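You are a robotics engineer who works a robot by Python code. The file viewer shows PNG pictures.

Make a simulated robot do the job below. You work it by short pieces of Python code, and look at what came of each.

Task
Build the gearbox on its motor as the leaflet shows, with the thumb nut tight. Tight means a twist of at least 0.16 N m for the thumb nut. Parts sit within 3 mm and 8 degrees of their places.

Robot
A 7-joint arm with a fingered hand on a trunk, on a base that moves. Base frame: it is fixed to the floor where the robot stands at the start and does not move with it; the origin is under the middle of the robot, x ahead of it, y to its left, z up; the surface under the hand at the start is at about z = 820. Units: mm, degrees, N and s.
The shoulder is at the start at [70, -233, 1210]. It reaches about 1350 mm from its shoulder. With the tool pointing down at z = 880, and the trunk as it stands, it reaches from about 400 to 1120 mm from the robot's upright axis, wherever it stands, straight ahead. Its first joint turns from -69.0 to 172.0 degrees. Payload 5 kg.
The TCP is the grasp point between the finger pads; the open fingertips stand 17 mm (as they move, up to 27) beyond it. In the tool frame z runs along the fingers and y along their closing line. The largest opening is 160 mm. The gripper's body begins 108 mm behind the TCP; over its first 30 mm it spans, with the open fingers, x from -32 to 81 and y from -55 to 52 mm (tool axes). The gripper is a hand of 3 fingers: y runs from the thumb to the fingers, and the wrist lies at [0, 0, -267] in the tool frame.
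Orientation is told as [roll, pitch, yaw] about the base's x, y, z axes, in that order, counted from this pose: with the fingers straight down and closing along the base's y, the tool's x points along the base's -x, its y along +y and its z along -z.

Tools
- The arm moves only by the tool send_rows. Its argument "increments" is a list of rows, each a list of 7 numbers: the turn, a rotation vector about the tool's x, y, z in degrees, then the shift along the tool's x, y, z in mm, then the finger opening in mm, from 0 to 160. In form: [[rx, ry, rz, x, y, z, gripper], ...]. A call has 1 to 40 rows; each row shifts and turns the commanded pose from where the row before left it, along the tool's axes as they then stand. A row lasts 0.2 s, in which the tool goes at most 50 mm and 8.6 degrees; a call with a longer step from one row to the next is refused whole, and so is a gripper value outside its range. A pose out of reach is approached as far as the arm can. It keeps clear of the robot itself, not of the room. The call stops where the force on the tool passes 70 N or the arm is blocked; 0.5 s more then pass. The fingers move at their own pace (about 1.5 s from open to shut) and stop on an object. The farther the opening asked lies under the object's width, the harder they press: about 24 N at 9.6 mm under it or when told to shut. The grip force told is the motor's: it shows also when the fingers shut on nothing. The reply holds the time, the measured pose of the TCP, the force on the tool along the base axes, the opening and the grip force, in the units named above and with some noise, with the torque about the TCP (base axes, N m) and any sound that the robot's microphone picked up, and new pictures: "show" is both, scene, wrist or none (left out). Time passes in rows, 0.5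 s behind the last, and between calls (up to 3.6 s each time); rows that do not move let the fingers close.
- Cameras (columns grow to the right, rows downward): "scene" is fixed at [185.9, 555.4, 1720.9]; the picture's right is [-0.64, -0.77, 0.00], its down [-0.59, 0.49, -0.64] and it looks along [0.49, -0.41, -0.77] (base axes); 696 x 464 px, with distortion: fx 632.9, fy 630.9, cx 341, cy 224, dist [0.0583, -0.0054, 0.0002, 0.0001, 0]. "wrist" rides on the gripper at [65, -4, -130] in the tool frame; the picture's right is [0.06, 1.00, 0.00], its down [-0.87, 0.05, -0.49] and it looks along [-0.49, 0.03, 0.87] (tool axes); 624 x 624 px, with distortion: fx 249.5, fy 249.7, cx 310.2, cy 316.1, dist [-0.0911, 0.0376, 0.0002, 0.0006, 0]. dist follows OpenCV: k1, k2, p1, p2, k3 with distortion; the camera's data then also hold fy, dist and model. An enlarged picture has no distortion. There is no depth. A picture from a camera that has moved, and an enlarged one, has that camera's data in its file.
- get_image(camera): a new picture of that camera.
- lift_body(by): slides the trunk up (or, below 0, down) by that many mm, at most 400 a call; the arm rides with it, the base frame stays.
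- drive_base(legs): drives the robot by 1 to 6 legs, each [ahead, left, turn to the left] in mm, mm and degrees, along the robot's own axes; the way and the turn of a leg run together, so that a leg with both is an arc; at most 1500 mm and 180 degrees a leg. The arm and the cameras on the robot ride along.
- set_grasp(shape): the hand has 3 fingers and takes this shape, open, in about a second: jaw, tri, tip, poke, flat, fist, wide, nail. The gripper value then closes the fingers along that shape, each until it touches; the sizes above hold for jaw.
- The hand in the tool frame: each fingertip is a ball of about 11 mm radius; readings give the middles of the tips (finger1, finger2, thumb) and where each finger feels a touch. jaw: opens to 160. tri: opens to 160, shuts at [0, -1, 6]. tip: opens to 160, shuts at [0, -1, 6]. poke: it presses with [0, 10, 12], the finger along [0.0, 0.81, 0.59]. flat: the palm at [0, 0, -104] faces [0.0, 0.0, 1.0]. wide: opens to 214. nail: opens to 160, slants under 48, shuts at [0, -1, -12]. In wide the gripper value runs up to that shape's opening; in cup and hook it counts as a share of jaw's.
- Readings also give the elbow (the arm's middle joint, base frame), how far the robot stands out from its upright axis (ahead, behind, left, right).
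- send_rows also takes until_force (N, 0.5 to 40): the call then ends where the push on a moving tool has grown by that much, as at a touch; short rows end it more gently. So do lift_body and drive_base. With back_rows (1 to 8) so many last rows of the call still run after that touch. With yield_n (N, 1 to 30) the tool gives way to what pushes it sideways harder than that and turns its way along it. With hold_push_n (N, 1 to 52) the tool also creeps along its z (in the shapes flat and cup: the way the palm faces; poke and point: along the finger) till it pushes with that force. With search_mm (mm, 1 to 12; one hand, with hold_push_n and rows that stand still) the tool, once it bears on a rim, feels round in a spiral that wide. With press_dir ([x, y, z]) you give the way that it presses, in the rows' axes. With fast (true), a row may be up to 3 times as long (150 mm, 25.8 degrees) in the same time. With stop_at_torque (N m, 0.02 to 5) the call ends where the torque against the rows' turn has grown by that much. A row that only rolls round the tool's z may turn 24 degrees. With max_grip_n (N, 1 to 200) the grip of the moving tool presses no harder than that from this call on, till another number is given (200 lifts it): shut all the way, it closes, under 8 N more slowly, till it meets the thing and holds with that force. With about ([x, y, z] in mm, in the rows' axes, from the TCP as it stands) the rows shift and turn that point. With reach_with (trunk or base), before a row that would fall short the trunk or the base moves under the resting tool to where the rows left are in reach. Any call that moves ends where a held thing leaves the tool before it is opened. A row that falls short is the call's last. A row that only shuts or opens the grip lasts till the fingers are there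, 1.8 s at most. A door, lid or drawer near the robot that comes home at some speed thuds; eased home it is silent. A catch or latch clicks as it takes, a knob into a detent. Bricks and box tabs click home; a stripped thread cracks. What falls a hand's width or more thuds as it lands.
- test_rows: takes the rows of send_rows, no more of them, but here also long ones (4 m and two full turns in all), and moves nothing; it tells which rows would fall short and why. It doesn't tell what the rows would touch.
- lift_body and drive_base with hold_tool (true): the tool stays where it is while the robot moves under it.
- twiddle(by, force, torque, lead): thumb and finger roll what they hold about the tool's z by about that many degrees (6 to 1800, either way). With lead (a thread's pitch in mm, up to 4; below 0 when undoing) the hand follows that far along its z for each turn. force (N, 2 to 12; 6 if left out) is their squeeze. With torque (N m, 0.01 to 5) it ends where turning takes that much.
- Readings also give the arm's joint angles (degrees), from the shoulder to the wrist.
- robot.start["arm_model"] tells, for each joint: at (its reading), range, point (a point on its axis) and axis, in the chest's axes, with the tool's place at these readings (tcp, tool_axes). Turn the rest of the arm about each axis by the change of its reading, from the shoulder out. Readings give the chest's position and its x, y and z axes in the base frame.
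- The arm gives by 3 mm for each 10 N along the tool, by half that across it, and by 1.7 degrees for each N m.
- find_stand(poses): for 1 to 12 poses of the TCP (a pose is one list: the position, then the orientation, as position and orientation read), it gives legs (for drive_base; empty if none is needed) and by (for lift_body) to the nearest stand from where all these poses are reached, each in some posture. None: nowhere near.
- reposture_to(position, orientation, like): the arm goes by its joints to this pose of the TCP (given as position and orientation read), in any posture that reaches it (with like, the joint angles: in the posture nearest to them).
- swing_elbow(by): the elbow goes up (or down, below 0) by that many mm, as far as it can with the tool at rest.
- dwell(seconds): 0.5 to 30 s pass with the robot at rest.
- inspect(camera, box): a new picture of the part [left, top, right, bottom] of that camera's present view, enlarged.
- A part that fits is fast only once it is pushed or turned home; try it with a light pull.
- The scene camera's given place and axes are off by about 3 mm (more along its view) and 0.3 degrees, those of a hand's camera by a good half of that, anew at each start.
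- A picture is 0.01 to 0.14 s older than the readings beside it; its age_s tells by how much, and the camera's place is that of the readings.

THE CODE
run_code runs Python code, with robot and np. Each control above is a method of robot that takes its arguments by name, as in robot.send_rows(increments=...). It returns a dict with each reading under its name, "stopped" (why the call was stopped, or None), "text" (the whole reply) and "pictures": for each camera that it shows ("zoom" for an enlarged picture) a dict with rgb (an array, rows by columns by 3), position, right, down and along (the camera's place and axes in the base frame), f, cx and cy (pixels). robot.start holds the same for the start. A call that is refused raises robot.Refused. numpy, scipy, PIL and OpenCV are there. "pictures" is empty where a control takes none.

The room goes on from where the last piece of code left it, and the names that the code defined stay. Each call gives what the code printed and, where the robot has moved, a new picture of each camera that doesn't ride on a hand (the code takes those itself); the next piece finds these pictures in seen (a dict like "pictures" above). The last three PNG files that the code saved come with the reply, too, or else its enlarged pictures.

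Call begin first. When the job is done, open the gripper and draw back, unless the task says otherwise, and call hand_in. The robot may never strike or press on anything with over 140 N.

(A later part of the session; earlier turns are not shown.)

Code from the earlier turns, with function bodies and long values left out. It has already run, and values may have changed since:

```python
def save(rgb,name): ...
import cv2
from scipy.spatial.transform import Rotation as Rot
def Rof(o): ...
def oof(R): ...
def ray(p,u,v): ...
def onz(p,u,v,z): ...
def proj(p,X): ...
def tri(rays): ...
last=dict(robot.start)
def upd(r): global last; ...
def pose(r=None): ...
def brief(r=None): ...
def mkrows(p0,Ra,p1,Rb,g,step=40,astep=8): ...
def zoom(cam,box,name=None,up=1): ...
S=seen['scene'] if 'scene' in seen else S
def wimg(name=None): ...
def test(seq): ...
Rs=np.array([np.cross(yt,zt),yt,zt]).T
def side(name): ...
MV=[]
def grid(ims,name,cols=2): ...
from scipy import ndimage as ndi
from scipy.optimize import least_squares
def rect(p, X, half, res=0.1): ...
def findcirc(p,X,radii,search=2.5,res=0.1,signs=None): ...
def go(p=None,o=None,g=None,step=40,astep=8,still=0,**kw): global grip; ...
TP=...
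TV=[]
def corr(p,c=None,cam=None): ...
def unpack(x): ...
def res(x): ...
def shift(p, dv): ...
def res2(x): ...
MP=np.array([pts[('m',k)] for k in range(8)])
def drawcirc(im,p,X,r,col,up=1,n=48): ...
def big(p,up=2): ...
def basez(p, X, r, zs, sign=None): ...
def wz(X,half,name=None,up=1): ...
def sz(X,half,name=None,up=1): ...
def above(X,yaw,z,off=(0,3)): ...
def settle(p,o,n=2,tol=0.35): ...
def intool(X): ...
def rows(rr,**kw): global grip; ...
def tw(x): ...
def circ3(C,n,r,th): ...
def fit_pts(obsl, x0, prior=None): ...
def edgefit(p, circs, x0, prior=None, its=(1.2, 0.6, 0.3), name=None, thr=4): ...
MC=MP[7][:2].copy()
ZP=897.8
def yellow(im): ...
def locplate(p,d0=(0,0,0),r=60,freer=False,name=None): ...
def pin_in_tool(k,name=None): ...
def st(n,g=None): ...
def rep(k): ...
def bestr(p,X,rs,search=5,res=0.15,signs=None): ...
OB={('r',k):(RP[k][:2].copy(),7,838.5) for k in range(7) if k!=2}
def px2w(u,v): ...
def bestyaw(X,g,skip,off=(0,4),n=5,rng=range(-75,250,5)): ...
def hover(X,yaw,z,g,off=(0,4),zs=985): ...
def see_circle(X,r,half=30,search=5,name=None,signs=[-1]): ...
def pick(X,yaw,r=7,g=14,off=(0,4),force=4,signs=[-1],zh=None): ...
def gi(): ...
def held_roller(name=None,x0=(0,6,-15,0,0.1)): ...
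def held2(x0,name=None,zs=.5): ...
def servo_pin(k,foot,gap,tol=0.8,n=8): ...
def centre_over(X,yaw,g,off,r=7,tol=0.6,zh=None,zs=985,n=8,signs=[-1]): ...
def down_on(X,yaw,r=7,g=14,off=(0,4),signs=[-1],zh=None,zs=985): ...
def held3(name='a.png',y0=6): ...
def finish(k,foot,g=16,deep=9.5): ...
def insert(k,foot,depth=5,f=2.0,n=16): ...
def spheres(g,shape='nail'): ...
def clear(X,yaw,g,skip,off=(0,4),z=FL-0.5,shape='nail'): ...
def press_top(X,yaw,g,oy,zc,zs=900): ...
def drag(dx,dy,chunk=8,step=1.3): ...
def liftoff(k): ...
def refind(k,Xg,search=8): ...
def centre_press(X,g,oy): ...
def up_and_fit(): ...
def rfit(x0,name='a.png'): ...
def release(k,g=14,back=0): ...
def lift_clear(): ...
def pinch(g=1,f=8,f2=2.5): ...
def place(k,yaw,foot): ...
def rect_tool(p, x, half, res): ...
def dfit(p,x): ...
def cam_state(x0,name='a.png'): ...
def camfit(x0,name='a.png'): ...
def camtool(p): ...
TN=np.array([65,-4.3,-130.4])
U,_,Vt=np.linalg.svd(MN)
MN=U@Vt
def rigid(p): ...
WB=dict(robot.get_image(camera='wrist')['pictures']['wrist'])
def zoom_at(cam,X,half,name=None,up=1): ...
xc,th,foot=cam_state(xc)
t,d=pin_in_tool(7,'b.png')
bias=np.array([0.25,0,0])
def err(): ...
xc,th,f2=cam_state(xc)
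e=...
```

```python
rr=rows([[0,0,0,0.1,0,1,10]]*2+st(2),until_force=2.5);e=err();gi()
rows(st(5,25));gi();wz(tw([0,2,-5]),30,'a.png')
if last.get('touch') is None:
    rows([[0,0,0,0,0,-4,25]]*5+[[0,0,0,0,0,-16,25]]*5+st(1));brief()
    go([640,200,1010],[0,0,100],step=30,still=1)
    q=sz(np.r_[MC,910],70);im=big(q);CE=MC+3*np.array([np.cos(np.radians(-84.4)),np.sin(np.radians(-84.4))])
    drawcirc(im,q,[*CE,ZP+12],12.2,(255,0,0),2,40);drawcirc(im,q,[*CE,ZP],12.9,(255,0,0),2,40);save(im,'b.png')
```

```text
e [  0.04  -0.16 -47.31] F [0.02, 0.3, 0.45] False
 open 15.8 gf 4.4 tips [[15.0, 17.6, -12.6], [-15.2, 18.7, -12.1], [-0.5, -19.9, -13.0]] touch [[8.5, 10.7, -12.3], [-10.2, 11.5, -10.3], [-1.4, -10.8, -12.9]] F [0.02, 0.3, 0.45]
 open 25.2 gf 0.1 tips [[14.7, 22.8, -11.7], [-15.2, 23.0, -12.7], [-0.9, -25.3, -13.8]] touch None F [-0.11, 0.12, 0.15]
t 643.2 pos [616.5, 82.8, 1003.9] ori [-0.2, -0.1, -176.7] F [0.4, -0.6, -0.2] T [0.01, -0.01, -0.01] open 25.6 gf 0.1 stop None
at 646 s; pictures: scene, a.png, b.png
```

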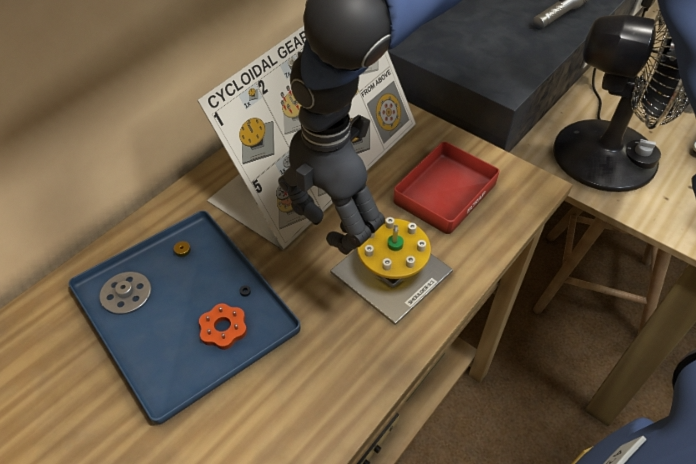

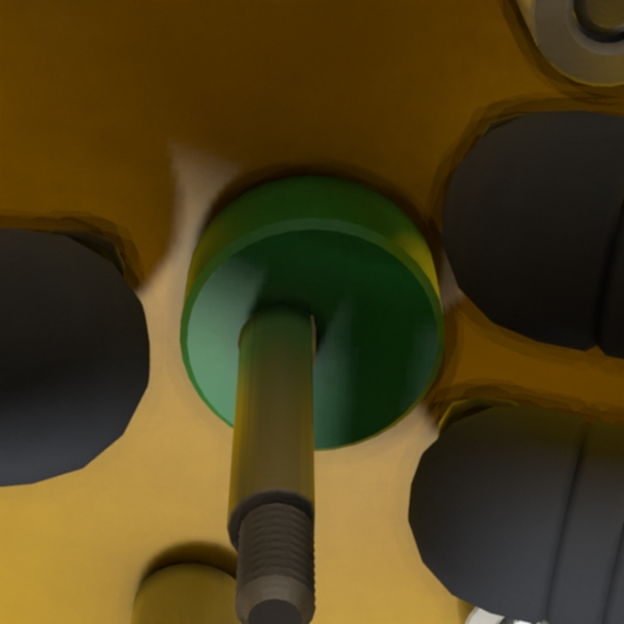

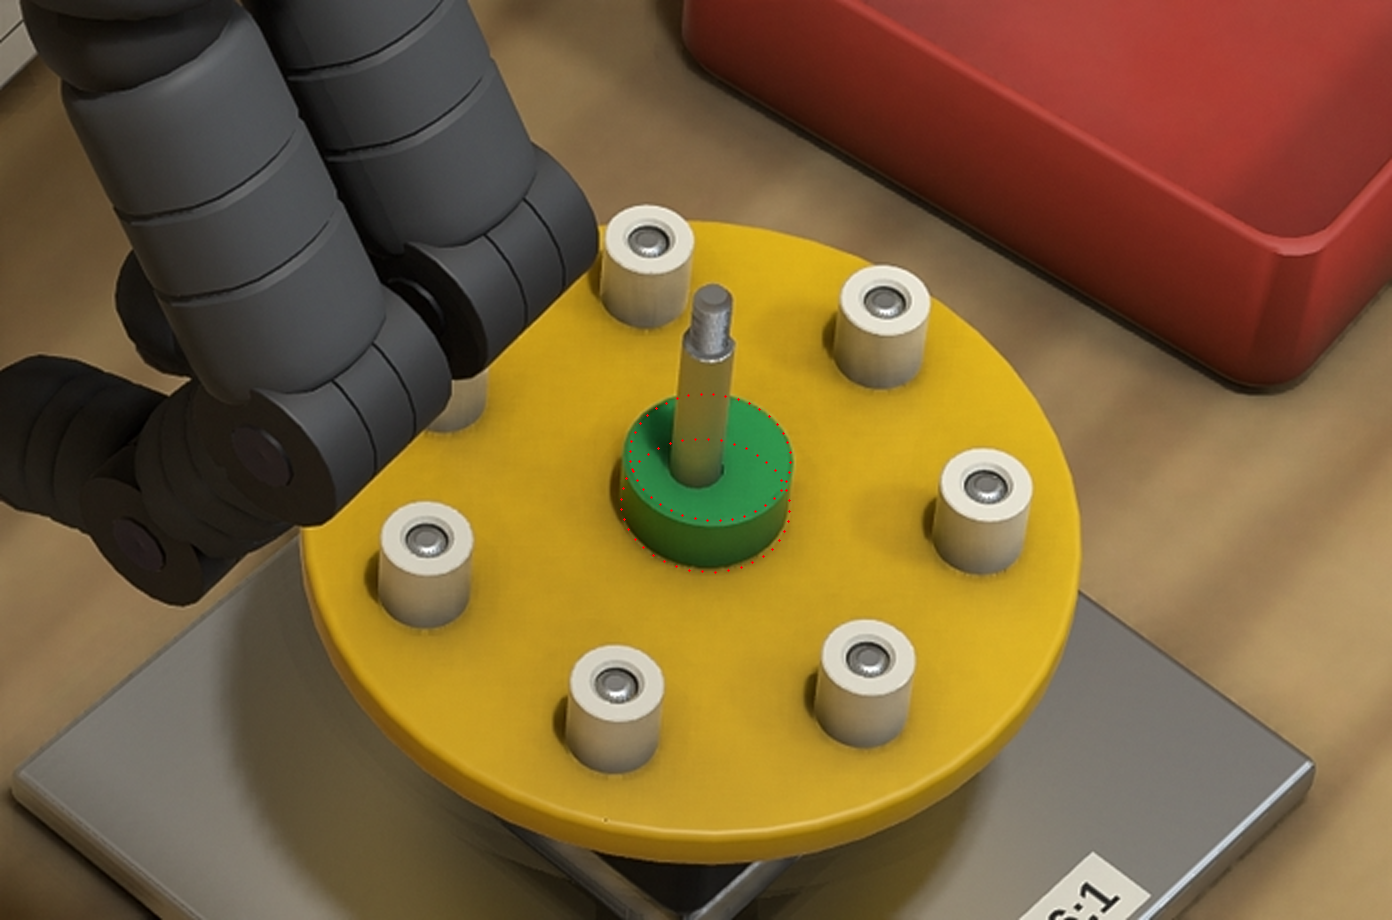

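```python
del OB['cam']
go([600,300,1100],[0,0,30]);go([560,290,1120],[0,20,-20]);go([540,280,1130],Rs,g=68,still=8)
def side(name=None):
    P,R=pose();p=sz(P+R@np.array([0,0,-10]),95)
    im=np.array(p['rgb']).copy()
    for t in last['fingertips']:
        q=proj(p,P+R@np.array(t))[0];cv2.circle(im,(int(q[0]),int(q[1])),2,(255,0,0),-1)
    for yy in range(-100,101,10):
        for zz in range(-60,31,10):
            q=proj(p,P+R@np.array([0,yy,zz]))[0];cv2.circle(im,(int(q[0]),int(q[1])),1,(0,255,0) if (yy and zz) else (255,255,0),-1)
    print(last['shape'],last['opening'],last['fingertips']);return im
ims=[side()]
for shp in('jaw','tri','tip'):
    upd(robot.set_grasp(shape=shp));rows(st(8,68));ims.append(side())
grid(ims,'a.png',2)
```

```text
nail 67.6 [[15.1, 44.2, 4.1], [-15.3, 44.9, 3.2], [0.2, -46.4, 0.9]]
jaw 67.7 [[15.3, 44.6, 6.4], [-15.0, 43.9, 6.3], [-0.6, -46.2, 5.8]]
tri 67.1 [[15.0, 43.7, 5.7], [-15.1, 44.1, 6.0], [-0.1, -46.6, 5.2]]
tip 67.8 [[15.1, 43.8, 6.0], [-16.4, 43.9, 5.8], [-0.7, -45.9, 4.9]]
at 666 s; pictures: scene, a.png
```

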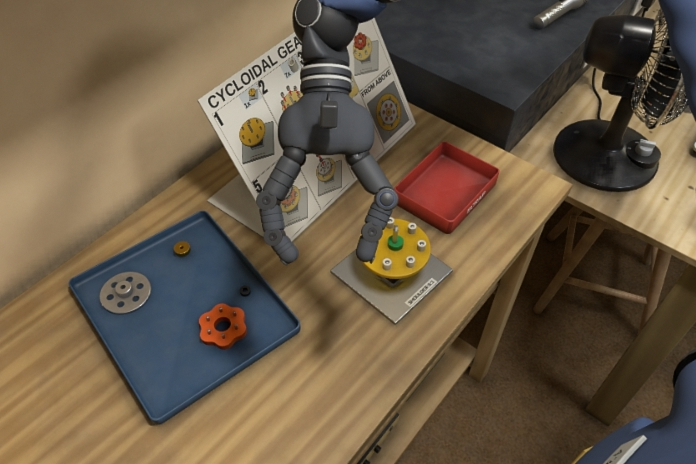

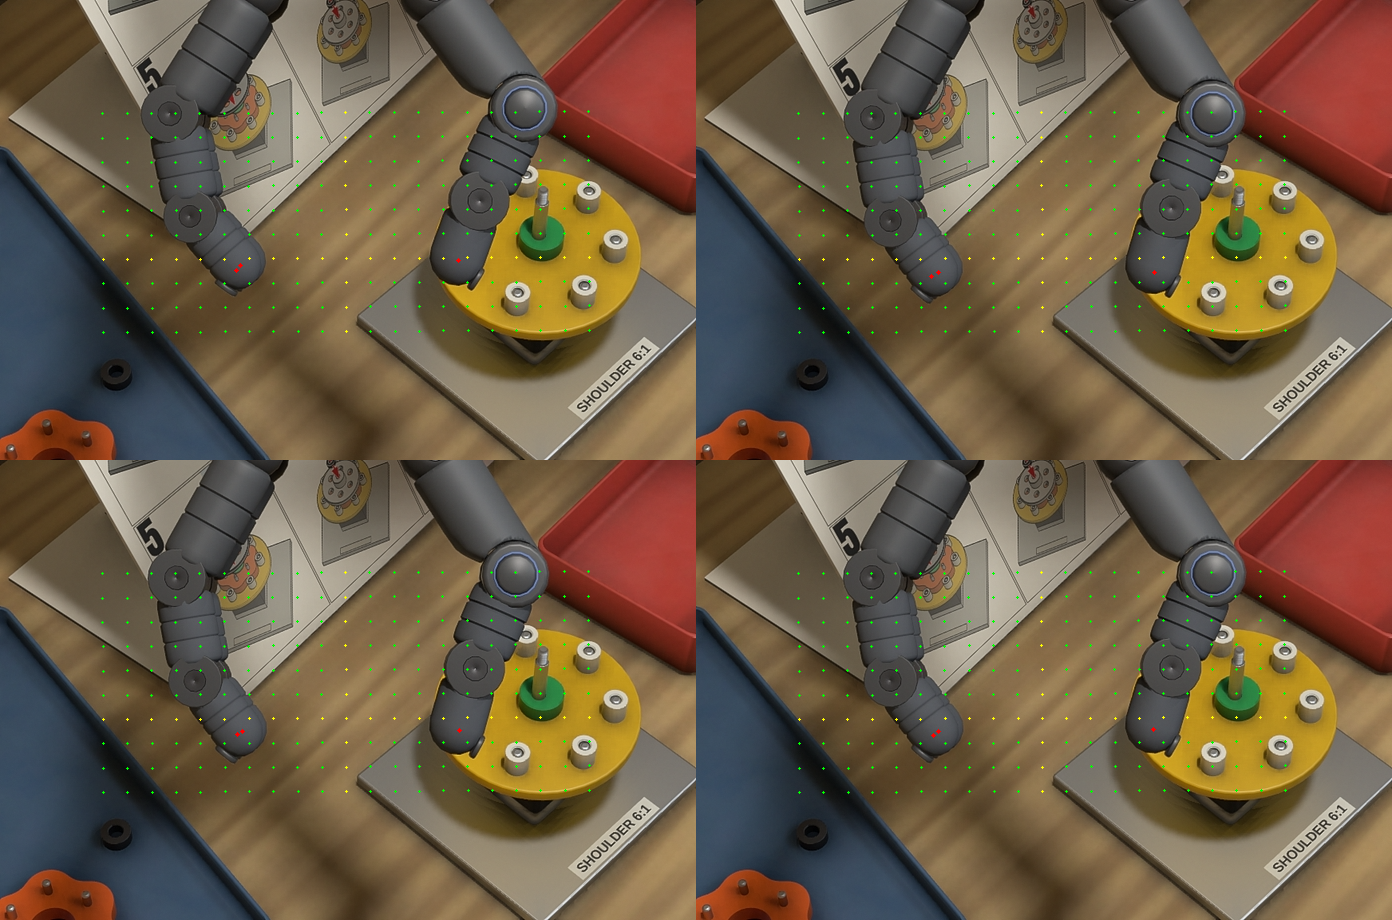

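```python
go([580,280,1120],[0,0,0],g=90)
go(above(MP[7],0,1000,(60,0)),[0,0,0]);go(above(MP[7],0,980,(62,0)),[0,0,0],still=3)
pp=wz(np.r_[MC,ZP],70);d=locplate(pp)[0];print(d)
RT=np.array([findcirc(pp,np.r_[MP[k][:2],ZP+13.8]+d,[7.0],search=2,res=.05,signs=None)[0] for k in range(7)])
print(RT-d-np.c_[MP[:7,:2],np.full(7,ZP+13.8)],RT.mean(0)-d)
pz=wz(np.r_[MC,ZP+12]+d,22);Cc,sc=findcirc(pz,np.r_[CE,ZP+11.3]+d,[12.9],search=2,res=.04);St,_=findcirc(pz,MP[7]+d,[2.0],search=1.5,res=.04,signs=[-1])
v=Cc[:2]-St[:2];print(Cc-d,St-d,np.linalg.norm(v),np.degrees(np.arctan2(v[1],v[0])))
save(rect(pp,np.r_[MC,ZP+13]+d,62,.125),'a.png')
hover(TP['disc'],0,905,90,(60,0));DV=wz(TP['disc'],52)
Dc,sc=findcirc(DV,TP['disc'],[13.4],search=4,res=.05);print(Dc)
save(rect(DV,Dc,45,.09),'b.png')
```

```text
[ 0.69  1.17 -0.79]
[[ 0.    0.    0.  ]
 [-0.3  -0.1   0.  ]
 [-0.1  -0.05  0.  ]
 [-0.1   0.25  0.  ]
 [-0.1  -0.15  0.  ]
 [ 0.05 -0.1   0.  ]
 [ 0.    0.1   0.  ]] [615.74  82.8  911.6 ]
[616.28  79.78 909.1 ] [615.74  82.81 951.98] 3.0722262207801103 -80.01397135964184
[708.2 365.1 836.5]
at 676 s; pictures: scene, a.png, b.png
```

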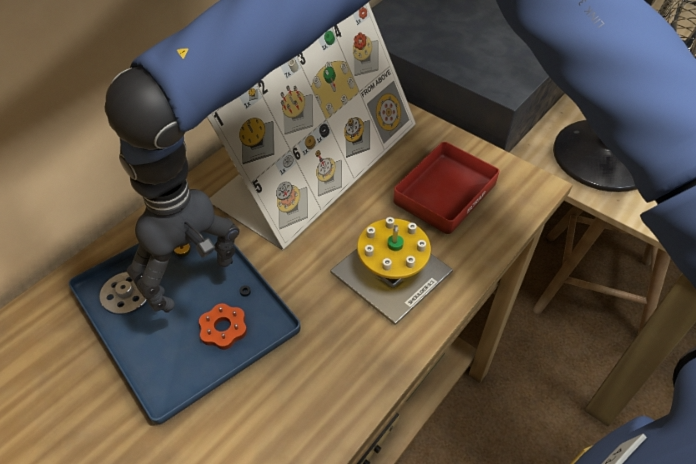

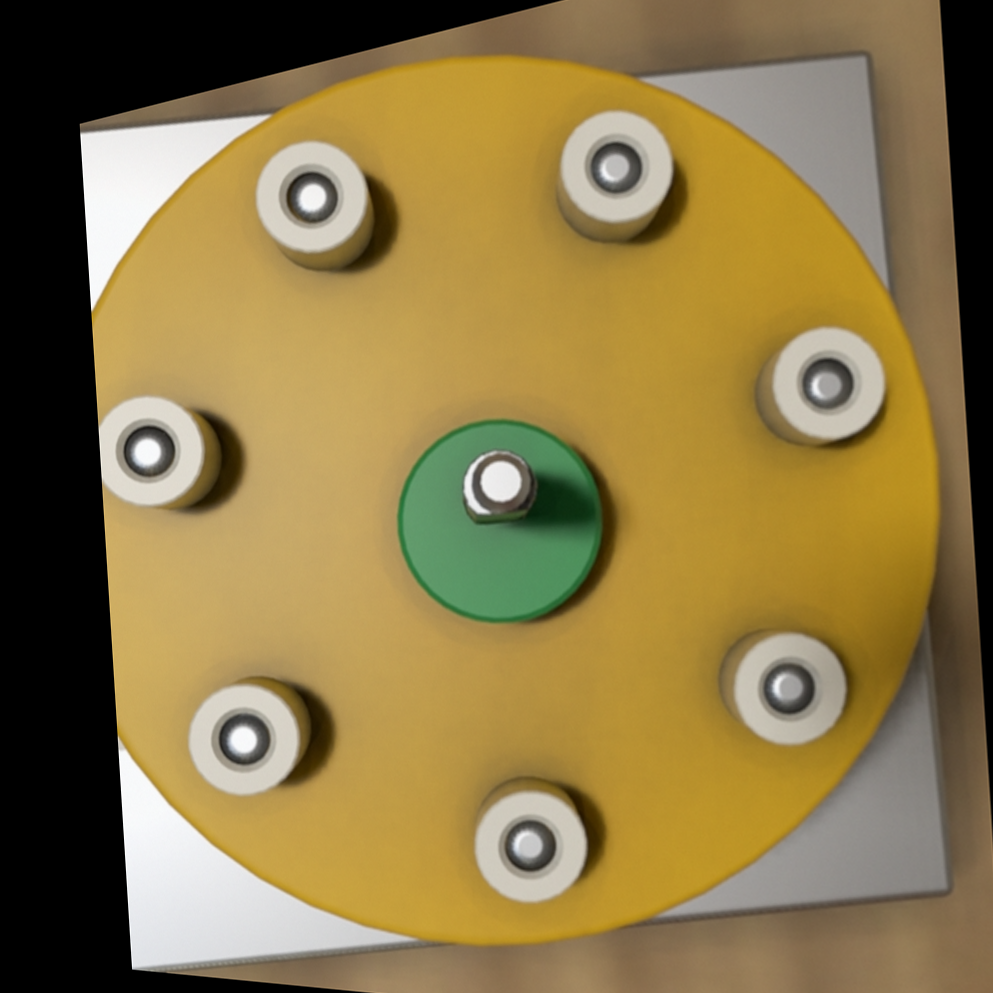

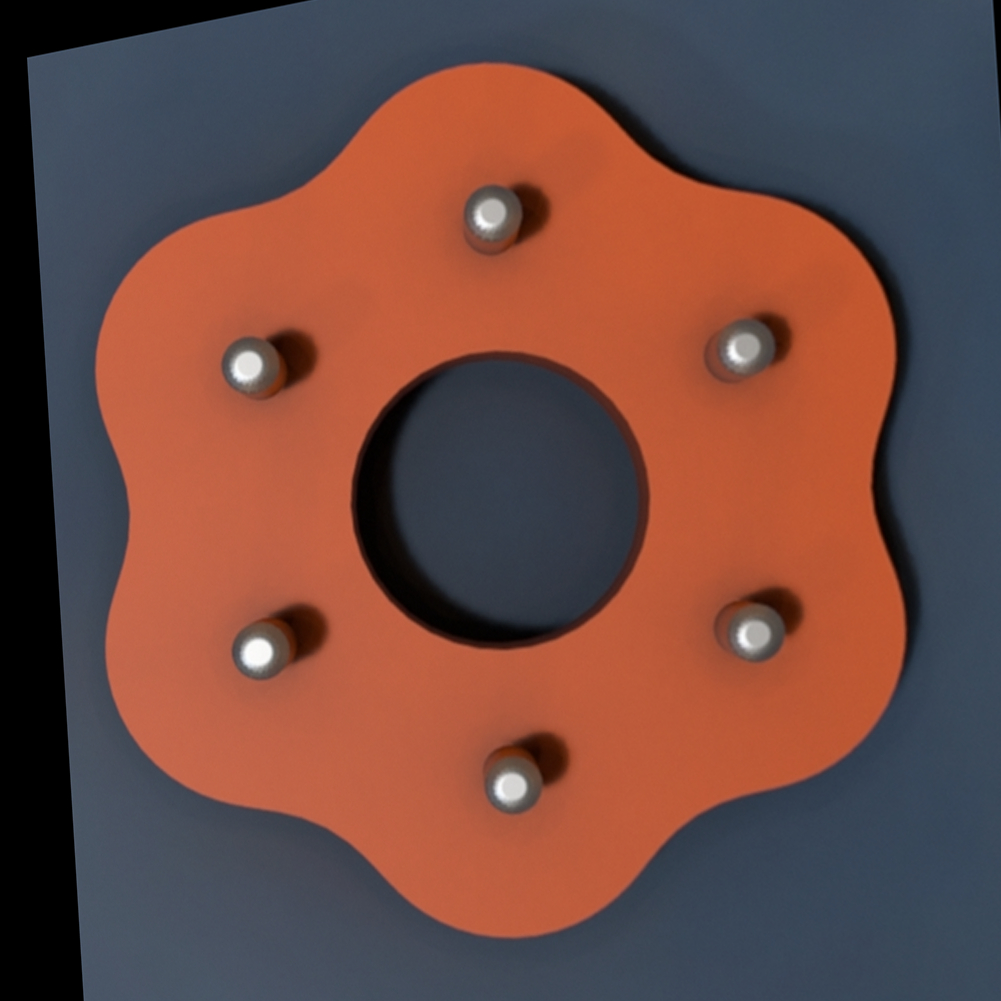

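```python
def redness(im):
    im=ndi.gaussian_filter(np.asarray(im).astype(float),(.8,.8,0));return (im[...,0]-1.55*im[...,1])/(im.sum(2)+20)*3
im=redness(rect(DV,Dc,45,.05));m=im.shape[0]//2;A=np.arange(0,360,1.);rs=np.arange(31,42,.02);prof=[]
for a in A:
    v=ndi.map_coordinates(np.asarray(im),[m-rs*np.sin(np.radians(a+2.1))/.05,m+rs*np.cos(np.radians(a+2.1))/.05],order=1);mid=(v[:20].mean()+v[-20:].mean())/2;prof.append(rs[np.argmax(v<mid)])
prof=np.array(prof).reshape(6,60);print(prof[:,0],prof[:,30]);PR=np.median(prof,0);PR=(PR+np.r_[PR[0],PR[:0:-1]])/2
aa=np.arange(0,360,2);rr_=PR[aa%60];OUT=np.c_[rr_*np.cos(np.radians(aa)),rr_*np.sin(np.radians(aa))]   # valley on the part's +x
tt=np.roll(OUT,-1,0)-np.roll(OUT,1,0);NO=np.c_[tt[:,1],-tt[:,0]];NO/=np.linalg.norm(NO,axis=1)[:,None]
ab=np.radians(np.arange(0,360,5));BO=np.c_[np.cos(ab),np.sin(ab)];DISC=(np.r_[OUT,13.4*BO],np.r_[NO,-BO],12.)
def partfit(p,model,C,Rm,chan,ws=(2.5,.8,.4),name=None,step=.12,sig=(3,3,1.,.05,.05,.3)):
    # C: centre of the top face (base frame), Rm: its axes; silhouette fit in 6 dof
    pts,nor,h=model;Y=chan(p['rgb']);H,Wd=Y.shape;C0=np.array(C,float);R0_=Rm.copy();x=np.zeros(6);sig=np.array(sig)
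    def pose_(x): return C0+x[:3],Rot.from_rotvec(x[3:]).as_matrix()@R0_
    sc=np.linalg.norm(C0-p['position'])/p['f']
    for w in ws:
        C,Rm=pose_(x);cam=Rm.T@(np.array(p['position'])-C)
        vis=((cam[:2]-pts)*nor).sum(1)>0;Q3=np.c_[pts,np.where(vis,-h,0)];N3=np.c_[nor,0*vis]
        uv=proj(p,C+Q3@Rm.T);nn=proj(p,C+(Q3+N3*.5)@Rm.T)*2-2*uv;t=proj(p,C+(Q3+np.c_[-nor[:,1],nor[:,0],0*vis]*.1)@Rm.T)-uv
        n=np.c_[t[:,1],-t[:,0]];n/=np.linalg.norm(n,axis=1)[:,None]
        ss=np.arange(-w,w,.03);Q=uv[:,None]+nn[:,None]*ss[None,:,None]
        v=ndi.map_coordinates(Y,[Q[...,1],Q[...,0]],order=1,mode='nearest');g=-np.gradient(v,axis=1);j=g.argmax(1)
        ok=(v[:,0]-v[:,-1]>step)&(j>0)&(j<len(ss)-1)&(uv.min(1)>6)&(uv[:,0]<Wd-6)&(uv[:,1]<H-6);q=Q[np.arange(len(j)),j]
        def f(x):
            C,Rm=pose_(x);return np.r_[(((proj(p,C+Q3@Rm.T)-q)*n).sum(1)*sc)[ok]/.07,x/sig]
        s=least_squares(f,x,loss='cauchy',x_scale=[1,1,1,.02,.02,.02]);x=s.x
    C,Rm=pose_(x)
    if name:
        o=big(p,2)
        for a in q[ok]: cv2.circle(o,(int(a[0]*2+1),int(a[1]*2+1)),2,(0,255,0),-1)
        for a in proj(p,C+Q3@Rm.T): cv2.circle(o,(int(a[0]*2+1),int(a[1]*2+1)),1,(0,255,255),-1)
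        save(o,name)
    return C,Rm,int(ok.sum()),round(float(np.median(np.abs(s.fun))*.07),3)
Rz=lambda a:Rot.from_euler('z',a,degrees=True).as_matrix()
def ang(Rm): return np.degrees(np.arctan2(Rm[1,0],Rm[0,0]))
C,Rm,n,e=partfit(DV,DISC,Dc,Rz(242.1),redness);print(C,Rm[:,2],ang(Rm),n,e)
hover(TP['disc'],152.1,870,84,(-0.8,-0.6),zs=905)
p=wz(TP['disc'],58);C,Rm,n,e=partfit(p,DISC,TP['disc'],Rz(242.1),redness,name='a.png');print(intool(C),Rm[:,2],ang(Rm),n,e);brief()
```

```text
[34.12 34.02 33.54 33.3  33.52 33.58] [39.92 39.52 39.48 39.46 39.5  39.54]
[708.23 365.06 837.05] [-0.02 -0.01  1.  ] -118.00810005019855 251 0.051
[-3.44 -0.27 32.03] [-0.01 -0.    1.  ] -118.02524779427455 230 0.072
t 682.1 pos [709.8, 365.9, 869.5] ori [0.0, 0.2, 152.1] F [-0.1, -0.2, 0.3] T [0.01, -0.01, -0.02] open 83.4 gf 0.1 stop None
at 682 s; pictures: scene, a.png
```

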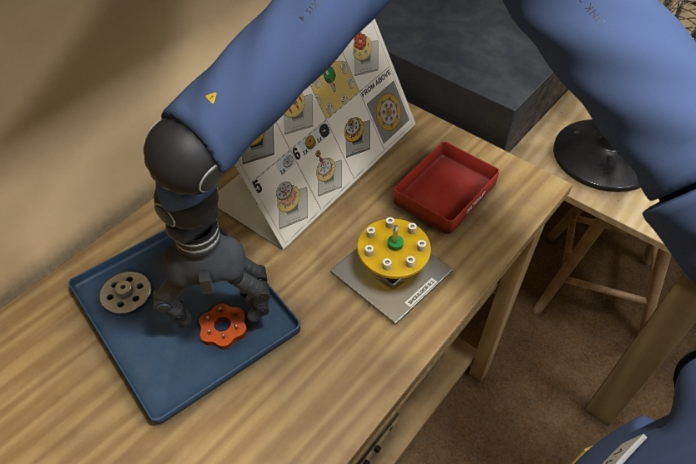

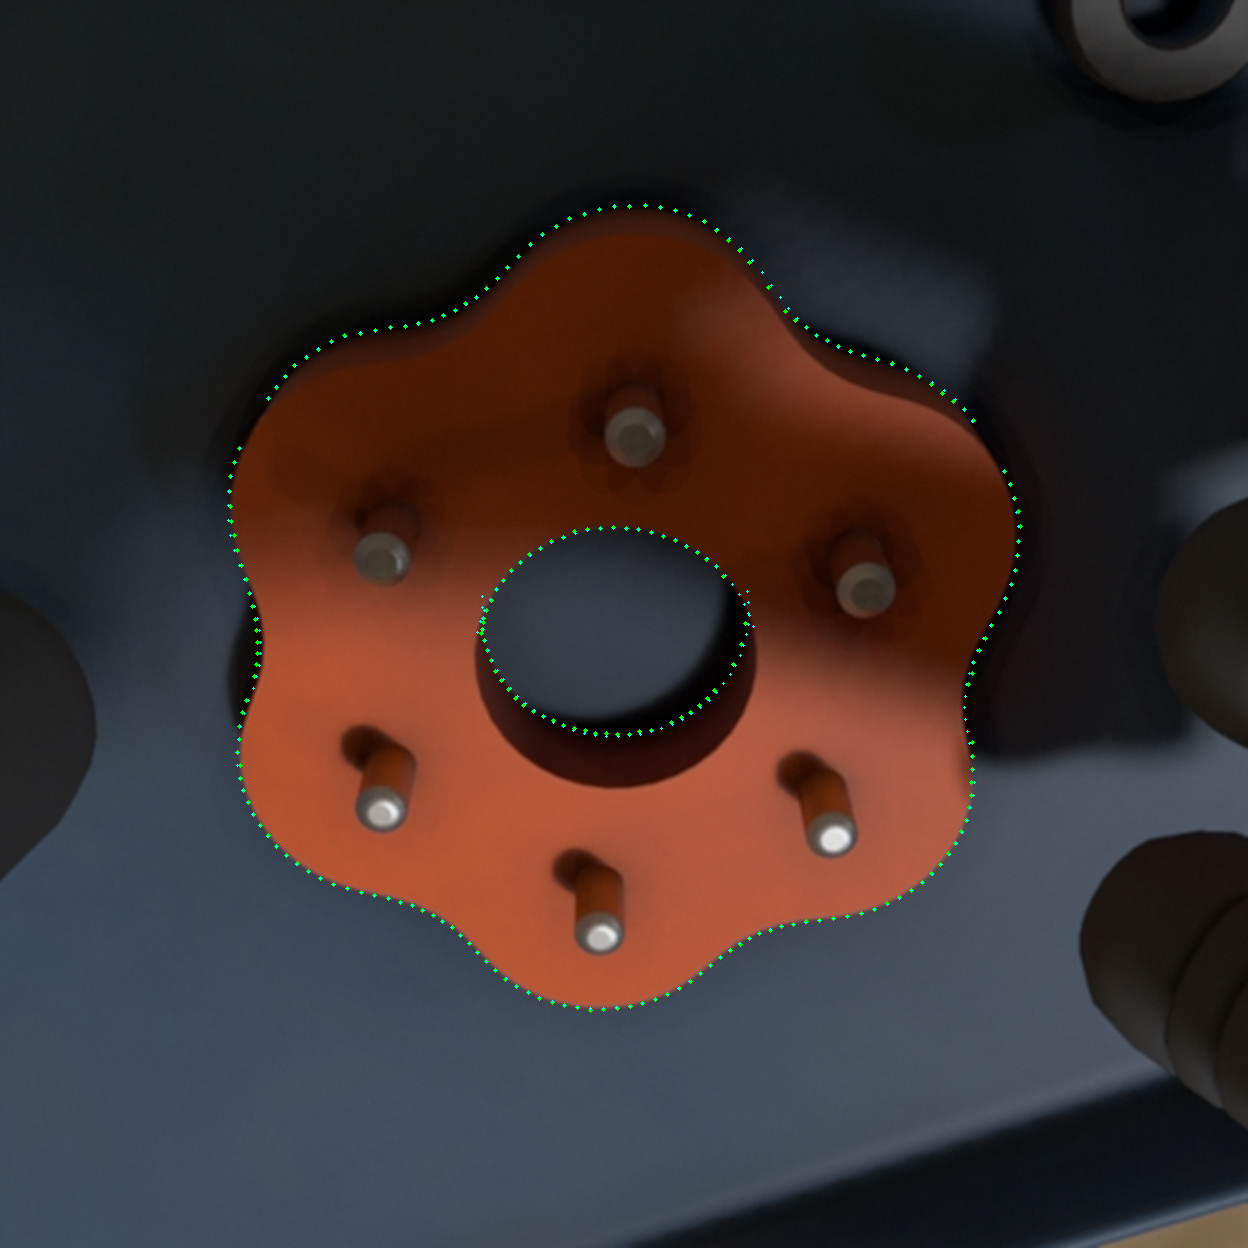

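```python
def disc_fit(C,Rm,name='a.png',ws=(2.5,.8,.4)):
    p=wz(C,58);C,Rm,n,e=partfit(p,DISC,C,Rm,redness,name=name,ws=ws);P,R=pose()
    print(' disc tool',intool(C),'axis',np.degrees(Rm[:2,2]),'ang',round(ang(Rm),2),n,e);return C,Rm
t=intool(C);e=t[:2]-[-1.3,-0.6]
rows([[0,0,0,e[0]/4,e[1]/4,5,84]]*4+st(2),until_force=3);C,Rm=disc_fit(C,Rm)
t=intool(C);e=t[:2]-[-1.3,-0.6]
rr=rows([[0,0,0,e[0]/3,e[1]/3,1,80]]*3+[[0,0,0,0,0,1,80]]*10,until_force=1.8);brief();gi()
C,Rm=disc_fit(C,Rm)
```

```text
disc tool [-1.21 -0.84 11.37] axis [-0.68 -0.03] ang -117.99 221 0.058
t 685.7 pos [707.1, 365.4, 842.7] ori [0.1, 0.2, 152.2] F [-0.2, -0.5, 1.4] T [-0.04, 0.0, 0.03] open 79.0 gf 0.0 stop stopped in row 9: the force on the tool changed by as much as was asked; the commanded pose now lies on the row's line, as far along as the tool got
 open 79.0 gf 0.0 tips [[15.4, 50.6, 6.0], [-14.7, 49.7, 5.5], [-0.1, -50.9, 4.3]] touch [[12.4, 52.0, 19.1], [-19.2, 52.0, 18.4], None] F None
 disc tool [-1.27 -1.81  5.11] axis [-0.94 -0.01] ang -118.0 222 0.075
at 686 s; pictures: scene, a.png
```

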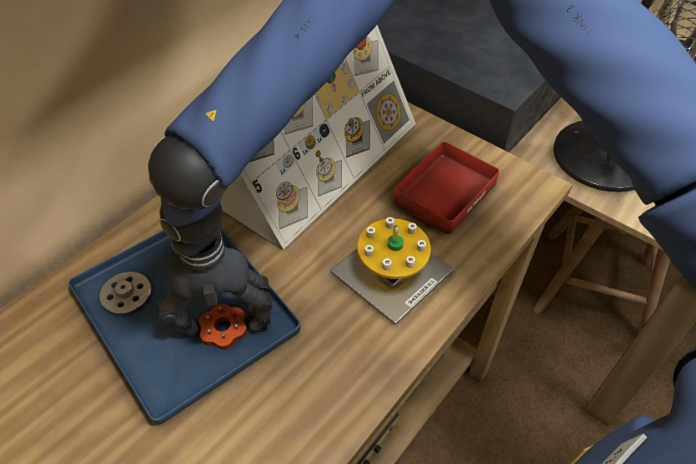

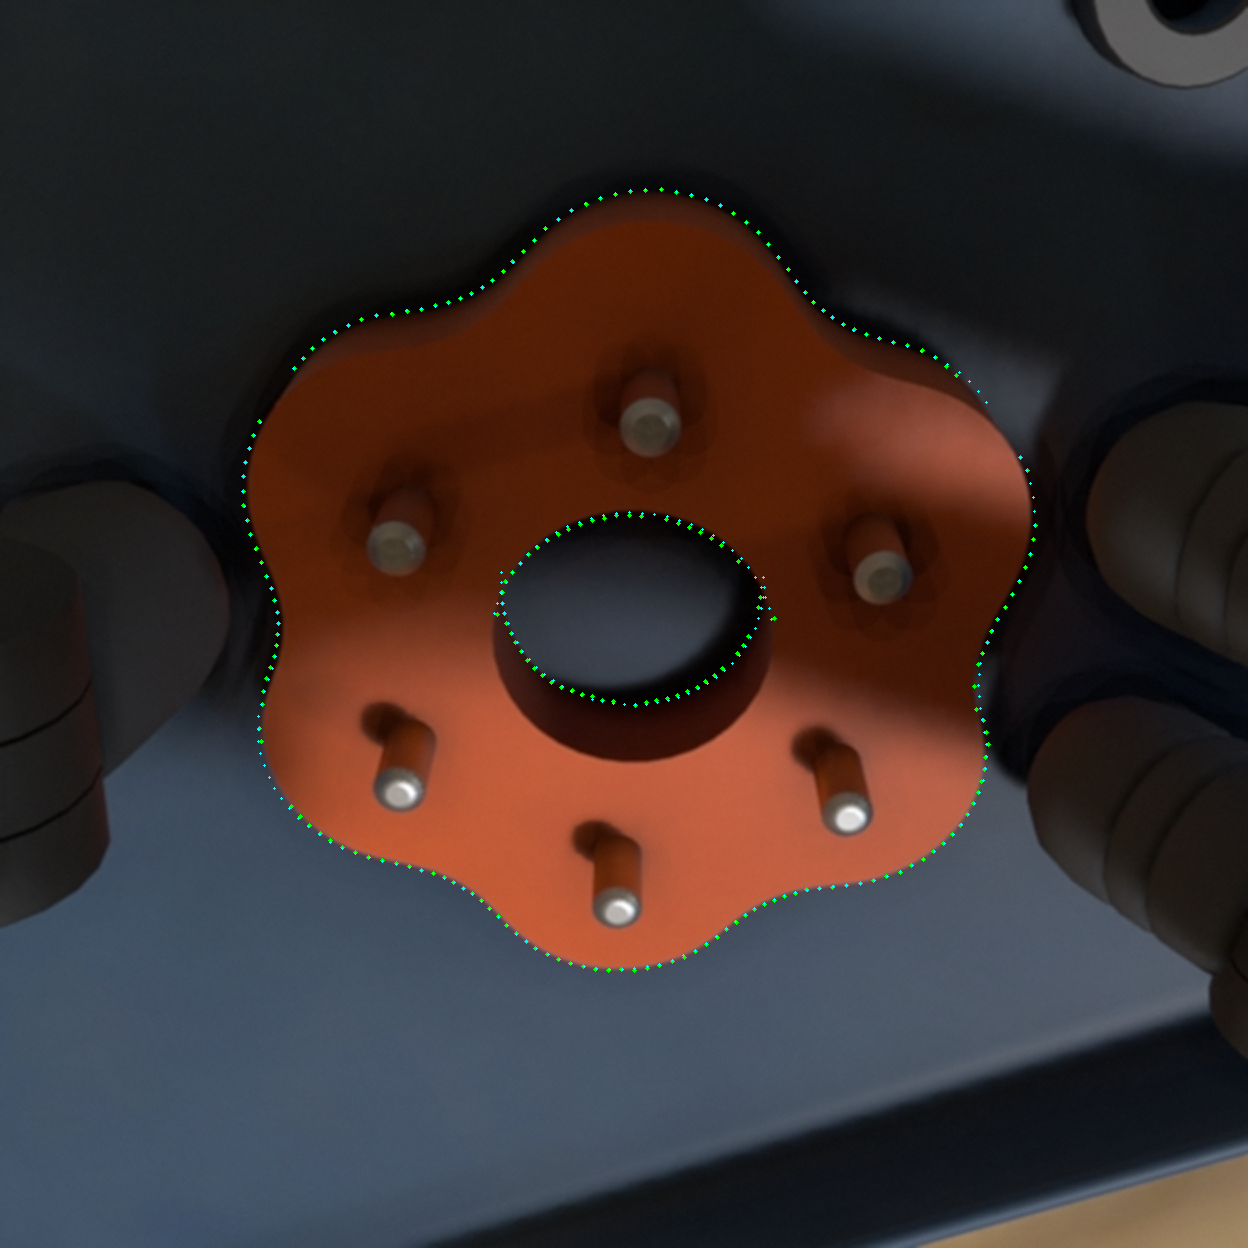

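```python
rows(st(8,58),max_grip_n=8);gi();rows(st(5,58));gi()
C,Rm=disc_fit(C,Rm)
P,R=pose();Ct,Rt=intool(C),R.T@Rm
rows([[0,0,0,0,0,-3,58]]*4+st(6));gi()
P,R=pose();C,Rm=disc_fit(P+R@Ct,R@Rt,'b.png')
```

```text
open 65.3 gf 7.8 tips [[14.9, 43.6, 6.0], [-15.7, 44.1, 5.9], [1.1, -44.4, 5.0]] touch [[12.5, 35.3, 7.3], [-15.2, 38.3, 10.4], [0.8, -33.7, 7.1]] F [-0.15, -0.11, 1.06]
 open 65.3 gf 8.1 tips [[14.9, 43.6, 6.0], [-15.7, 44.1, 5.9], [1.1, -44.4, 5.0]] touch [[13.1, 35.1, 6.8], [-15.3, 37.8, 9.9], [1.2, -33.1, 7.0]] F [0.02, -0.01, 1.35]
 disc tool [-0.52 -1.23  5.33] axis [-0.63  0.19] ang -118.19 192 0.052
 open 65.5 gf 7.6 tips [[14.9, 43.6, 6.0], [-15.7, 44.1, 5.9], [1.1, -44.4, 5.0]] touch [[12.8, 34.7, 5.4], [-13.8, 35.1, 6.8], [0.9, -34.5, 6.9]] F [-0.08, -0.1, -0.36]
 disc tool [-0.4  -1.28  5.68] axis [-1.3  0.7] ang -118.22 170 0.039
at 691 s; pictures: scene, a.png, b.png
```

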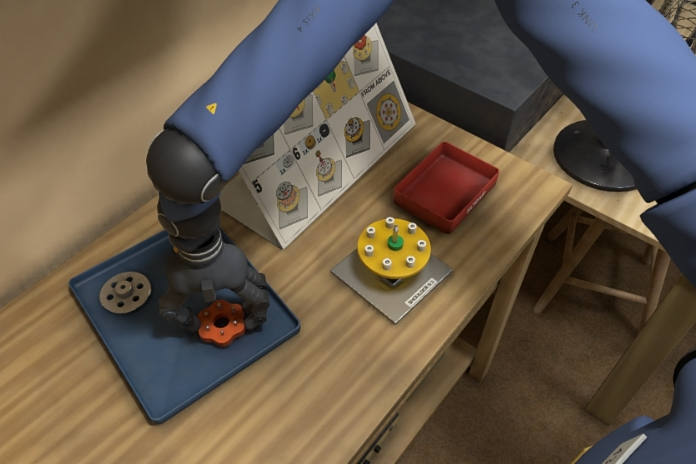

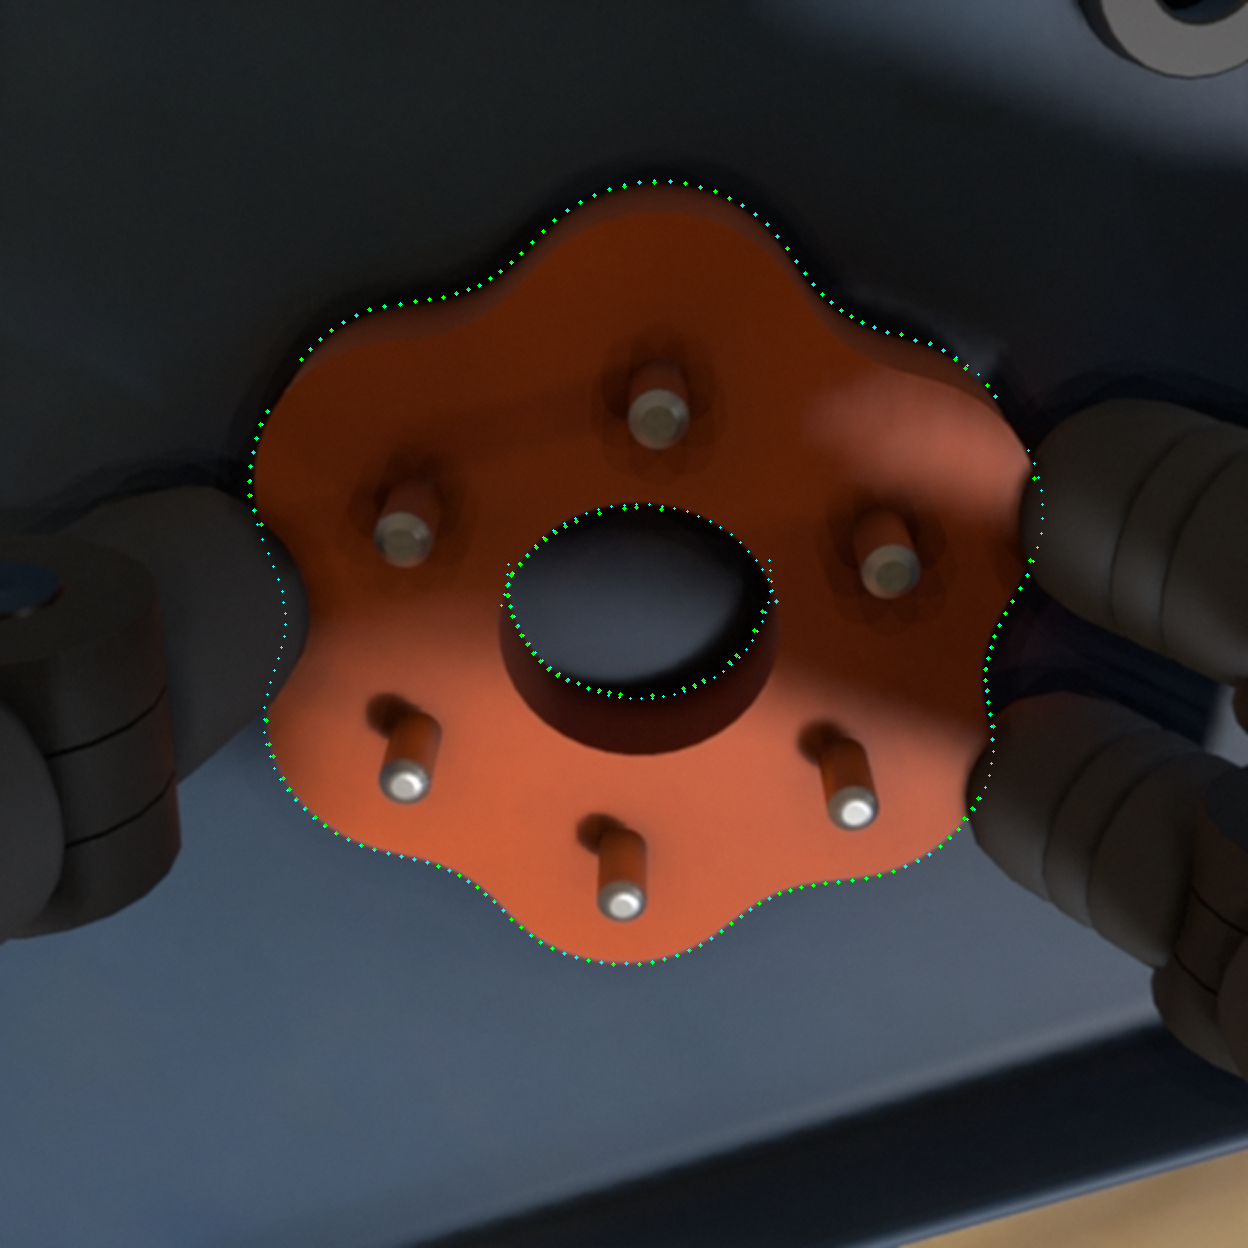

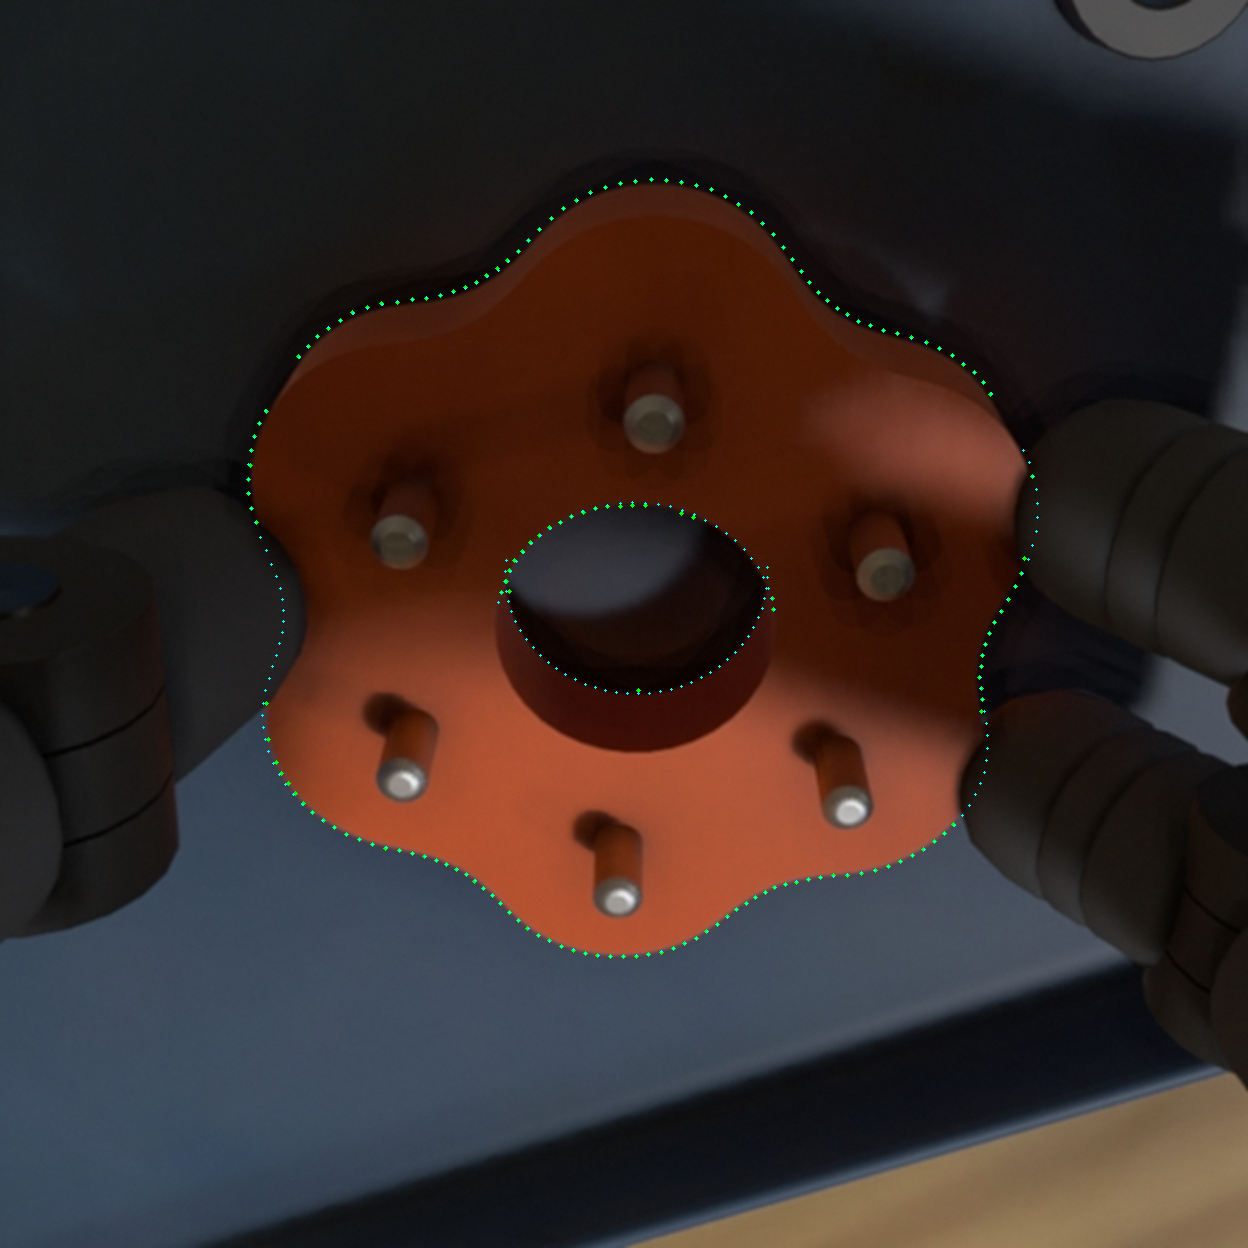

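```python
def disc_held(name='a.png'):
    global Ct,Rt
    P,R=pose();C,Rm=disc_fit(P+R@Ct,R@Rt,name,ws=(1.5,.6,.35));Ct,Rt=intool(C),R.T@Rm;return C,Rm
Ct,Rt=intool(C),R.T@Rm
upd(robot.dwell(seconds=8));gi();z0=Ct[2];C,Rm=disc_held()
if Ct[2]-z0<0.5:
    rows([[0,0,0,0,0,-10,58]]*4+[[0,0,0,0,0,-20,58]]*6+st(1));gi();C,Rm=disc_held()
    CE=np.array([616.2,79.8]);yawd=oof(pose()[1])[2]+(275.0-(ang(Rm)%360));print(yawd)
    go(above(CE,yawd,1005,Ct[:2]),[0,0,yawd],step=22,still=2);gi();C,Rm=disc_held()
    t,d=pin_in_tool(7,'b.png');print(d,intool(np.r_[CE,ZP+14]+d[0]))
```

```text
open 65.5 gf 7.7 tips [[14.9, 43.6, 6.0], [-15.7, 44.1, 5.9], [1.1, -44.4, 5.0]] touch [[13.4, 34.6, 6.0], [-13.7, 34.2, 7.2], [1.3, -35.2, 7.6]] F [-0.11, -0.02, -0.57]
 disc tool [-0.37 -1.28  5.67] axis [-1.28  0.68] ang -118.25 166 0.035
 open 65.5 gf 8.2 tips [[14.9, 43.6, 6.0], [-15.7, 44.1, 5.9], [1.1, -44.4, 5.0]] touch [[13.5, 35.7, 6.7], [-14.5, 34.9, 7.1], [0.5, -34.9, 7.3]] F None
 disc tool [-1.21 -1.32  8.11] axis [0.03 0.08] ang -118.25 197 0.067
185.45463318582392
 open 65.4 gf 8.0 tips [[15.3, 43.0, 5.7], [-15.7, 44.1, 5.9], [1.1, -44.4, 5.0]] touch [[13.2, 35.0, 5.6], [-14.2, 35.4, 7.5], [-0.2, -35.0, 7.5]] F [-0.27, -0.62, -0.61]
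 disc tool [-1.01 -1.22  7.82] axis [1.2  0.74] ang -85.47 198 0.069
(array([-0.66,  1.17,  0.15]), 120, 0.071) [ 0.46 -3.15 95.03]
at 705 s; pictures: scene, a.png, b.png
```

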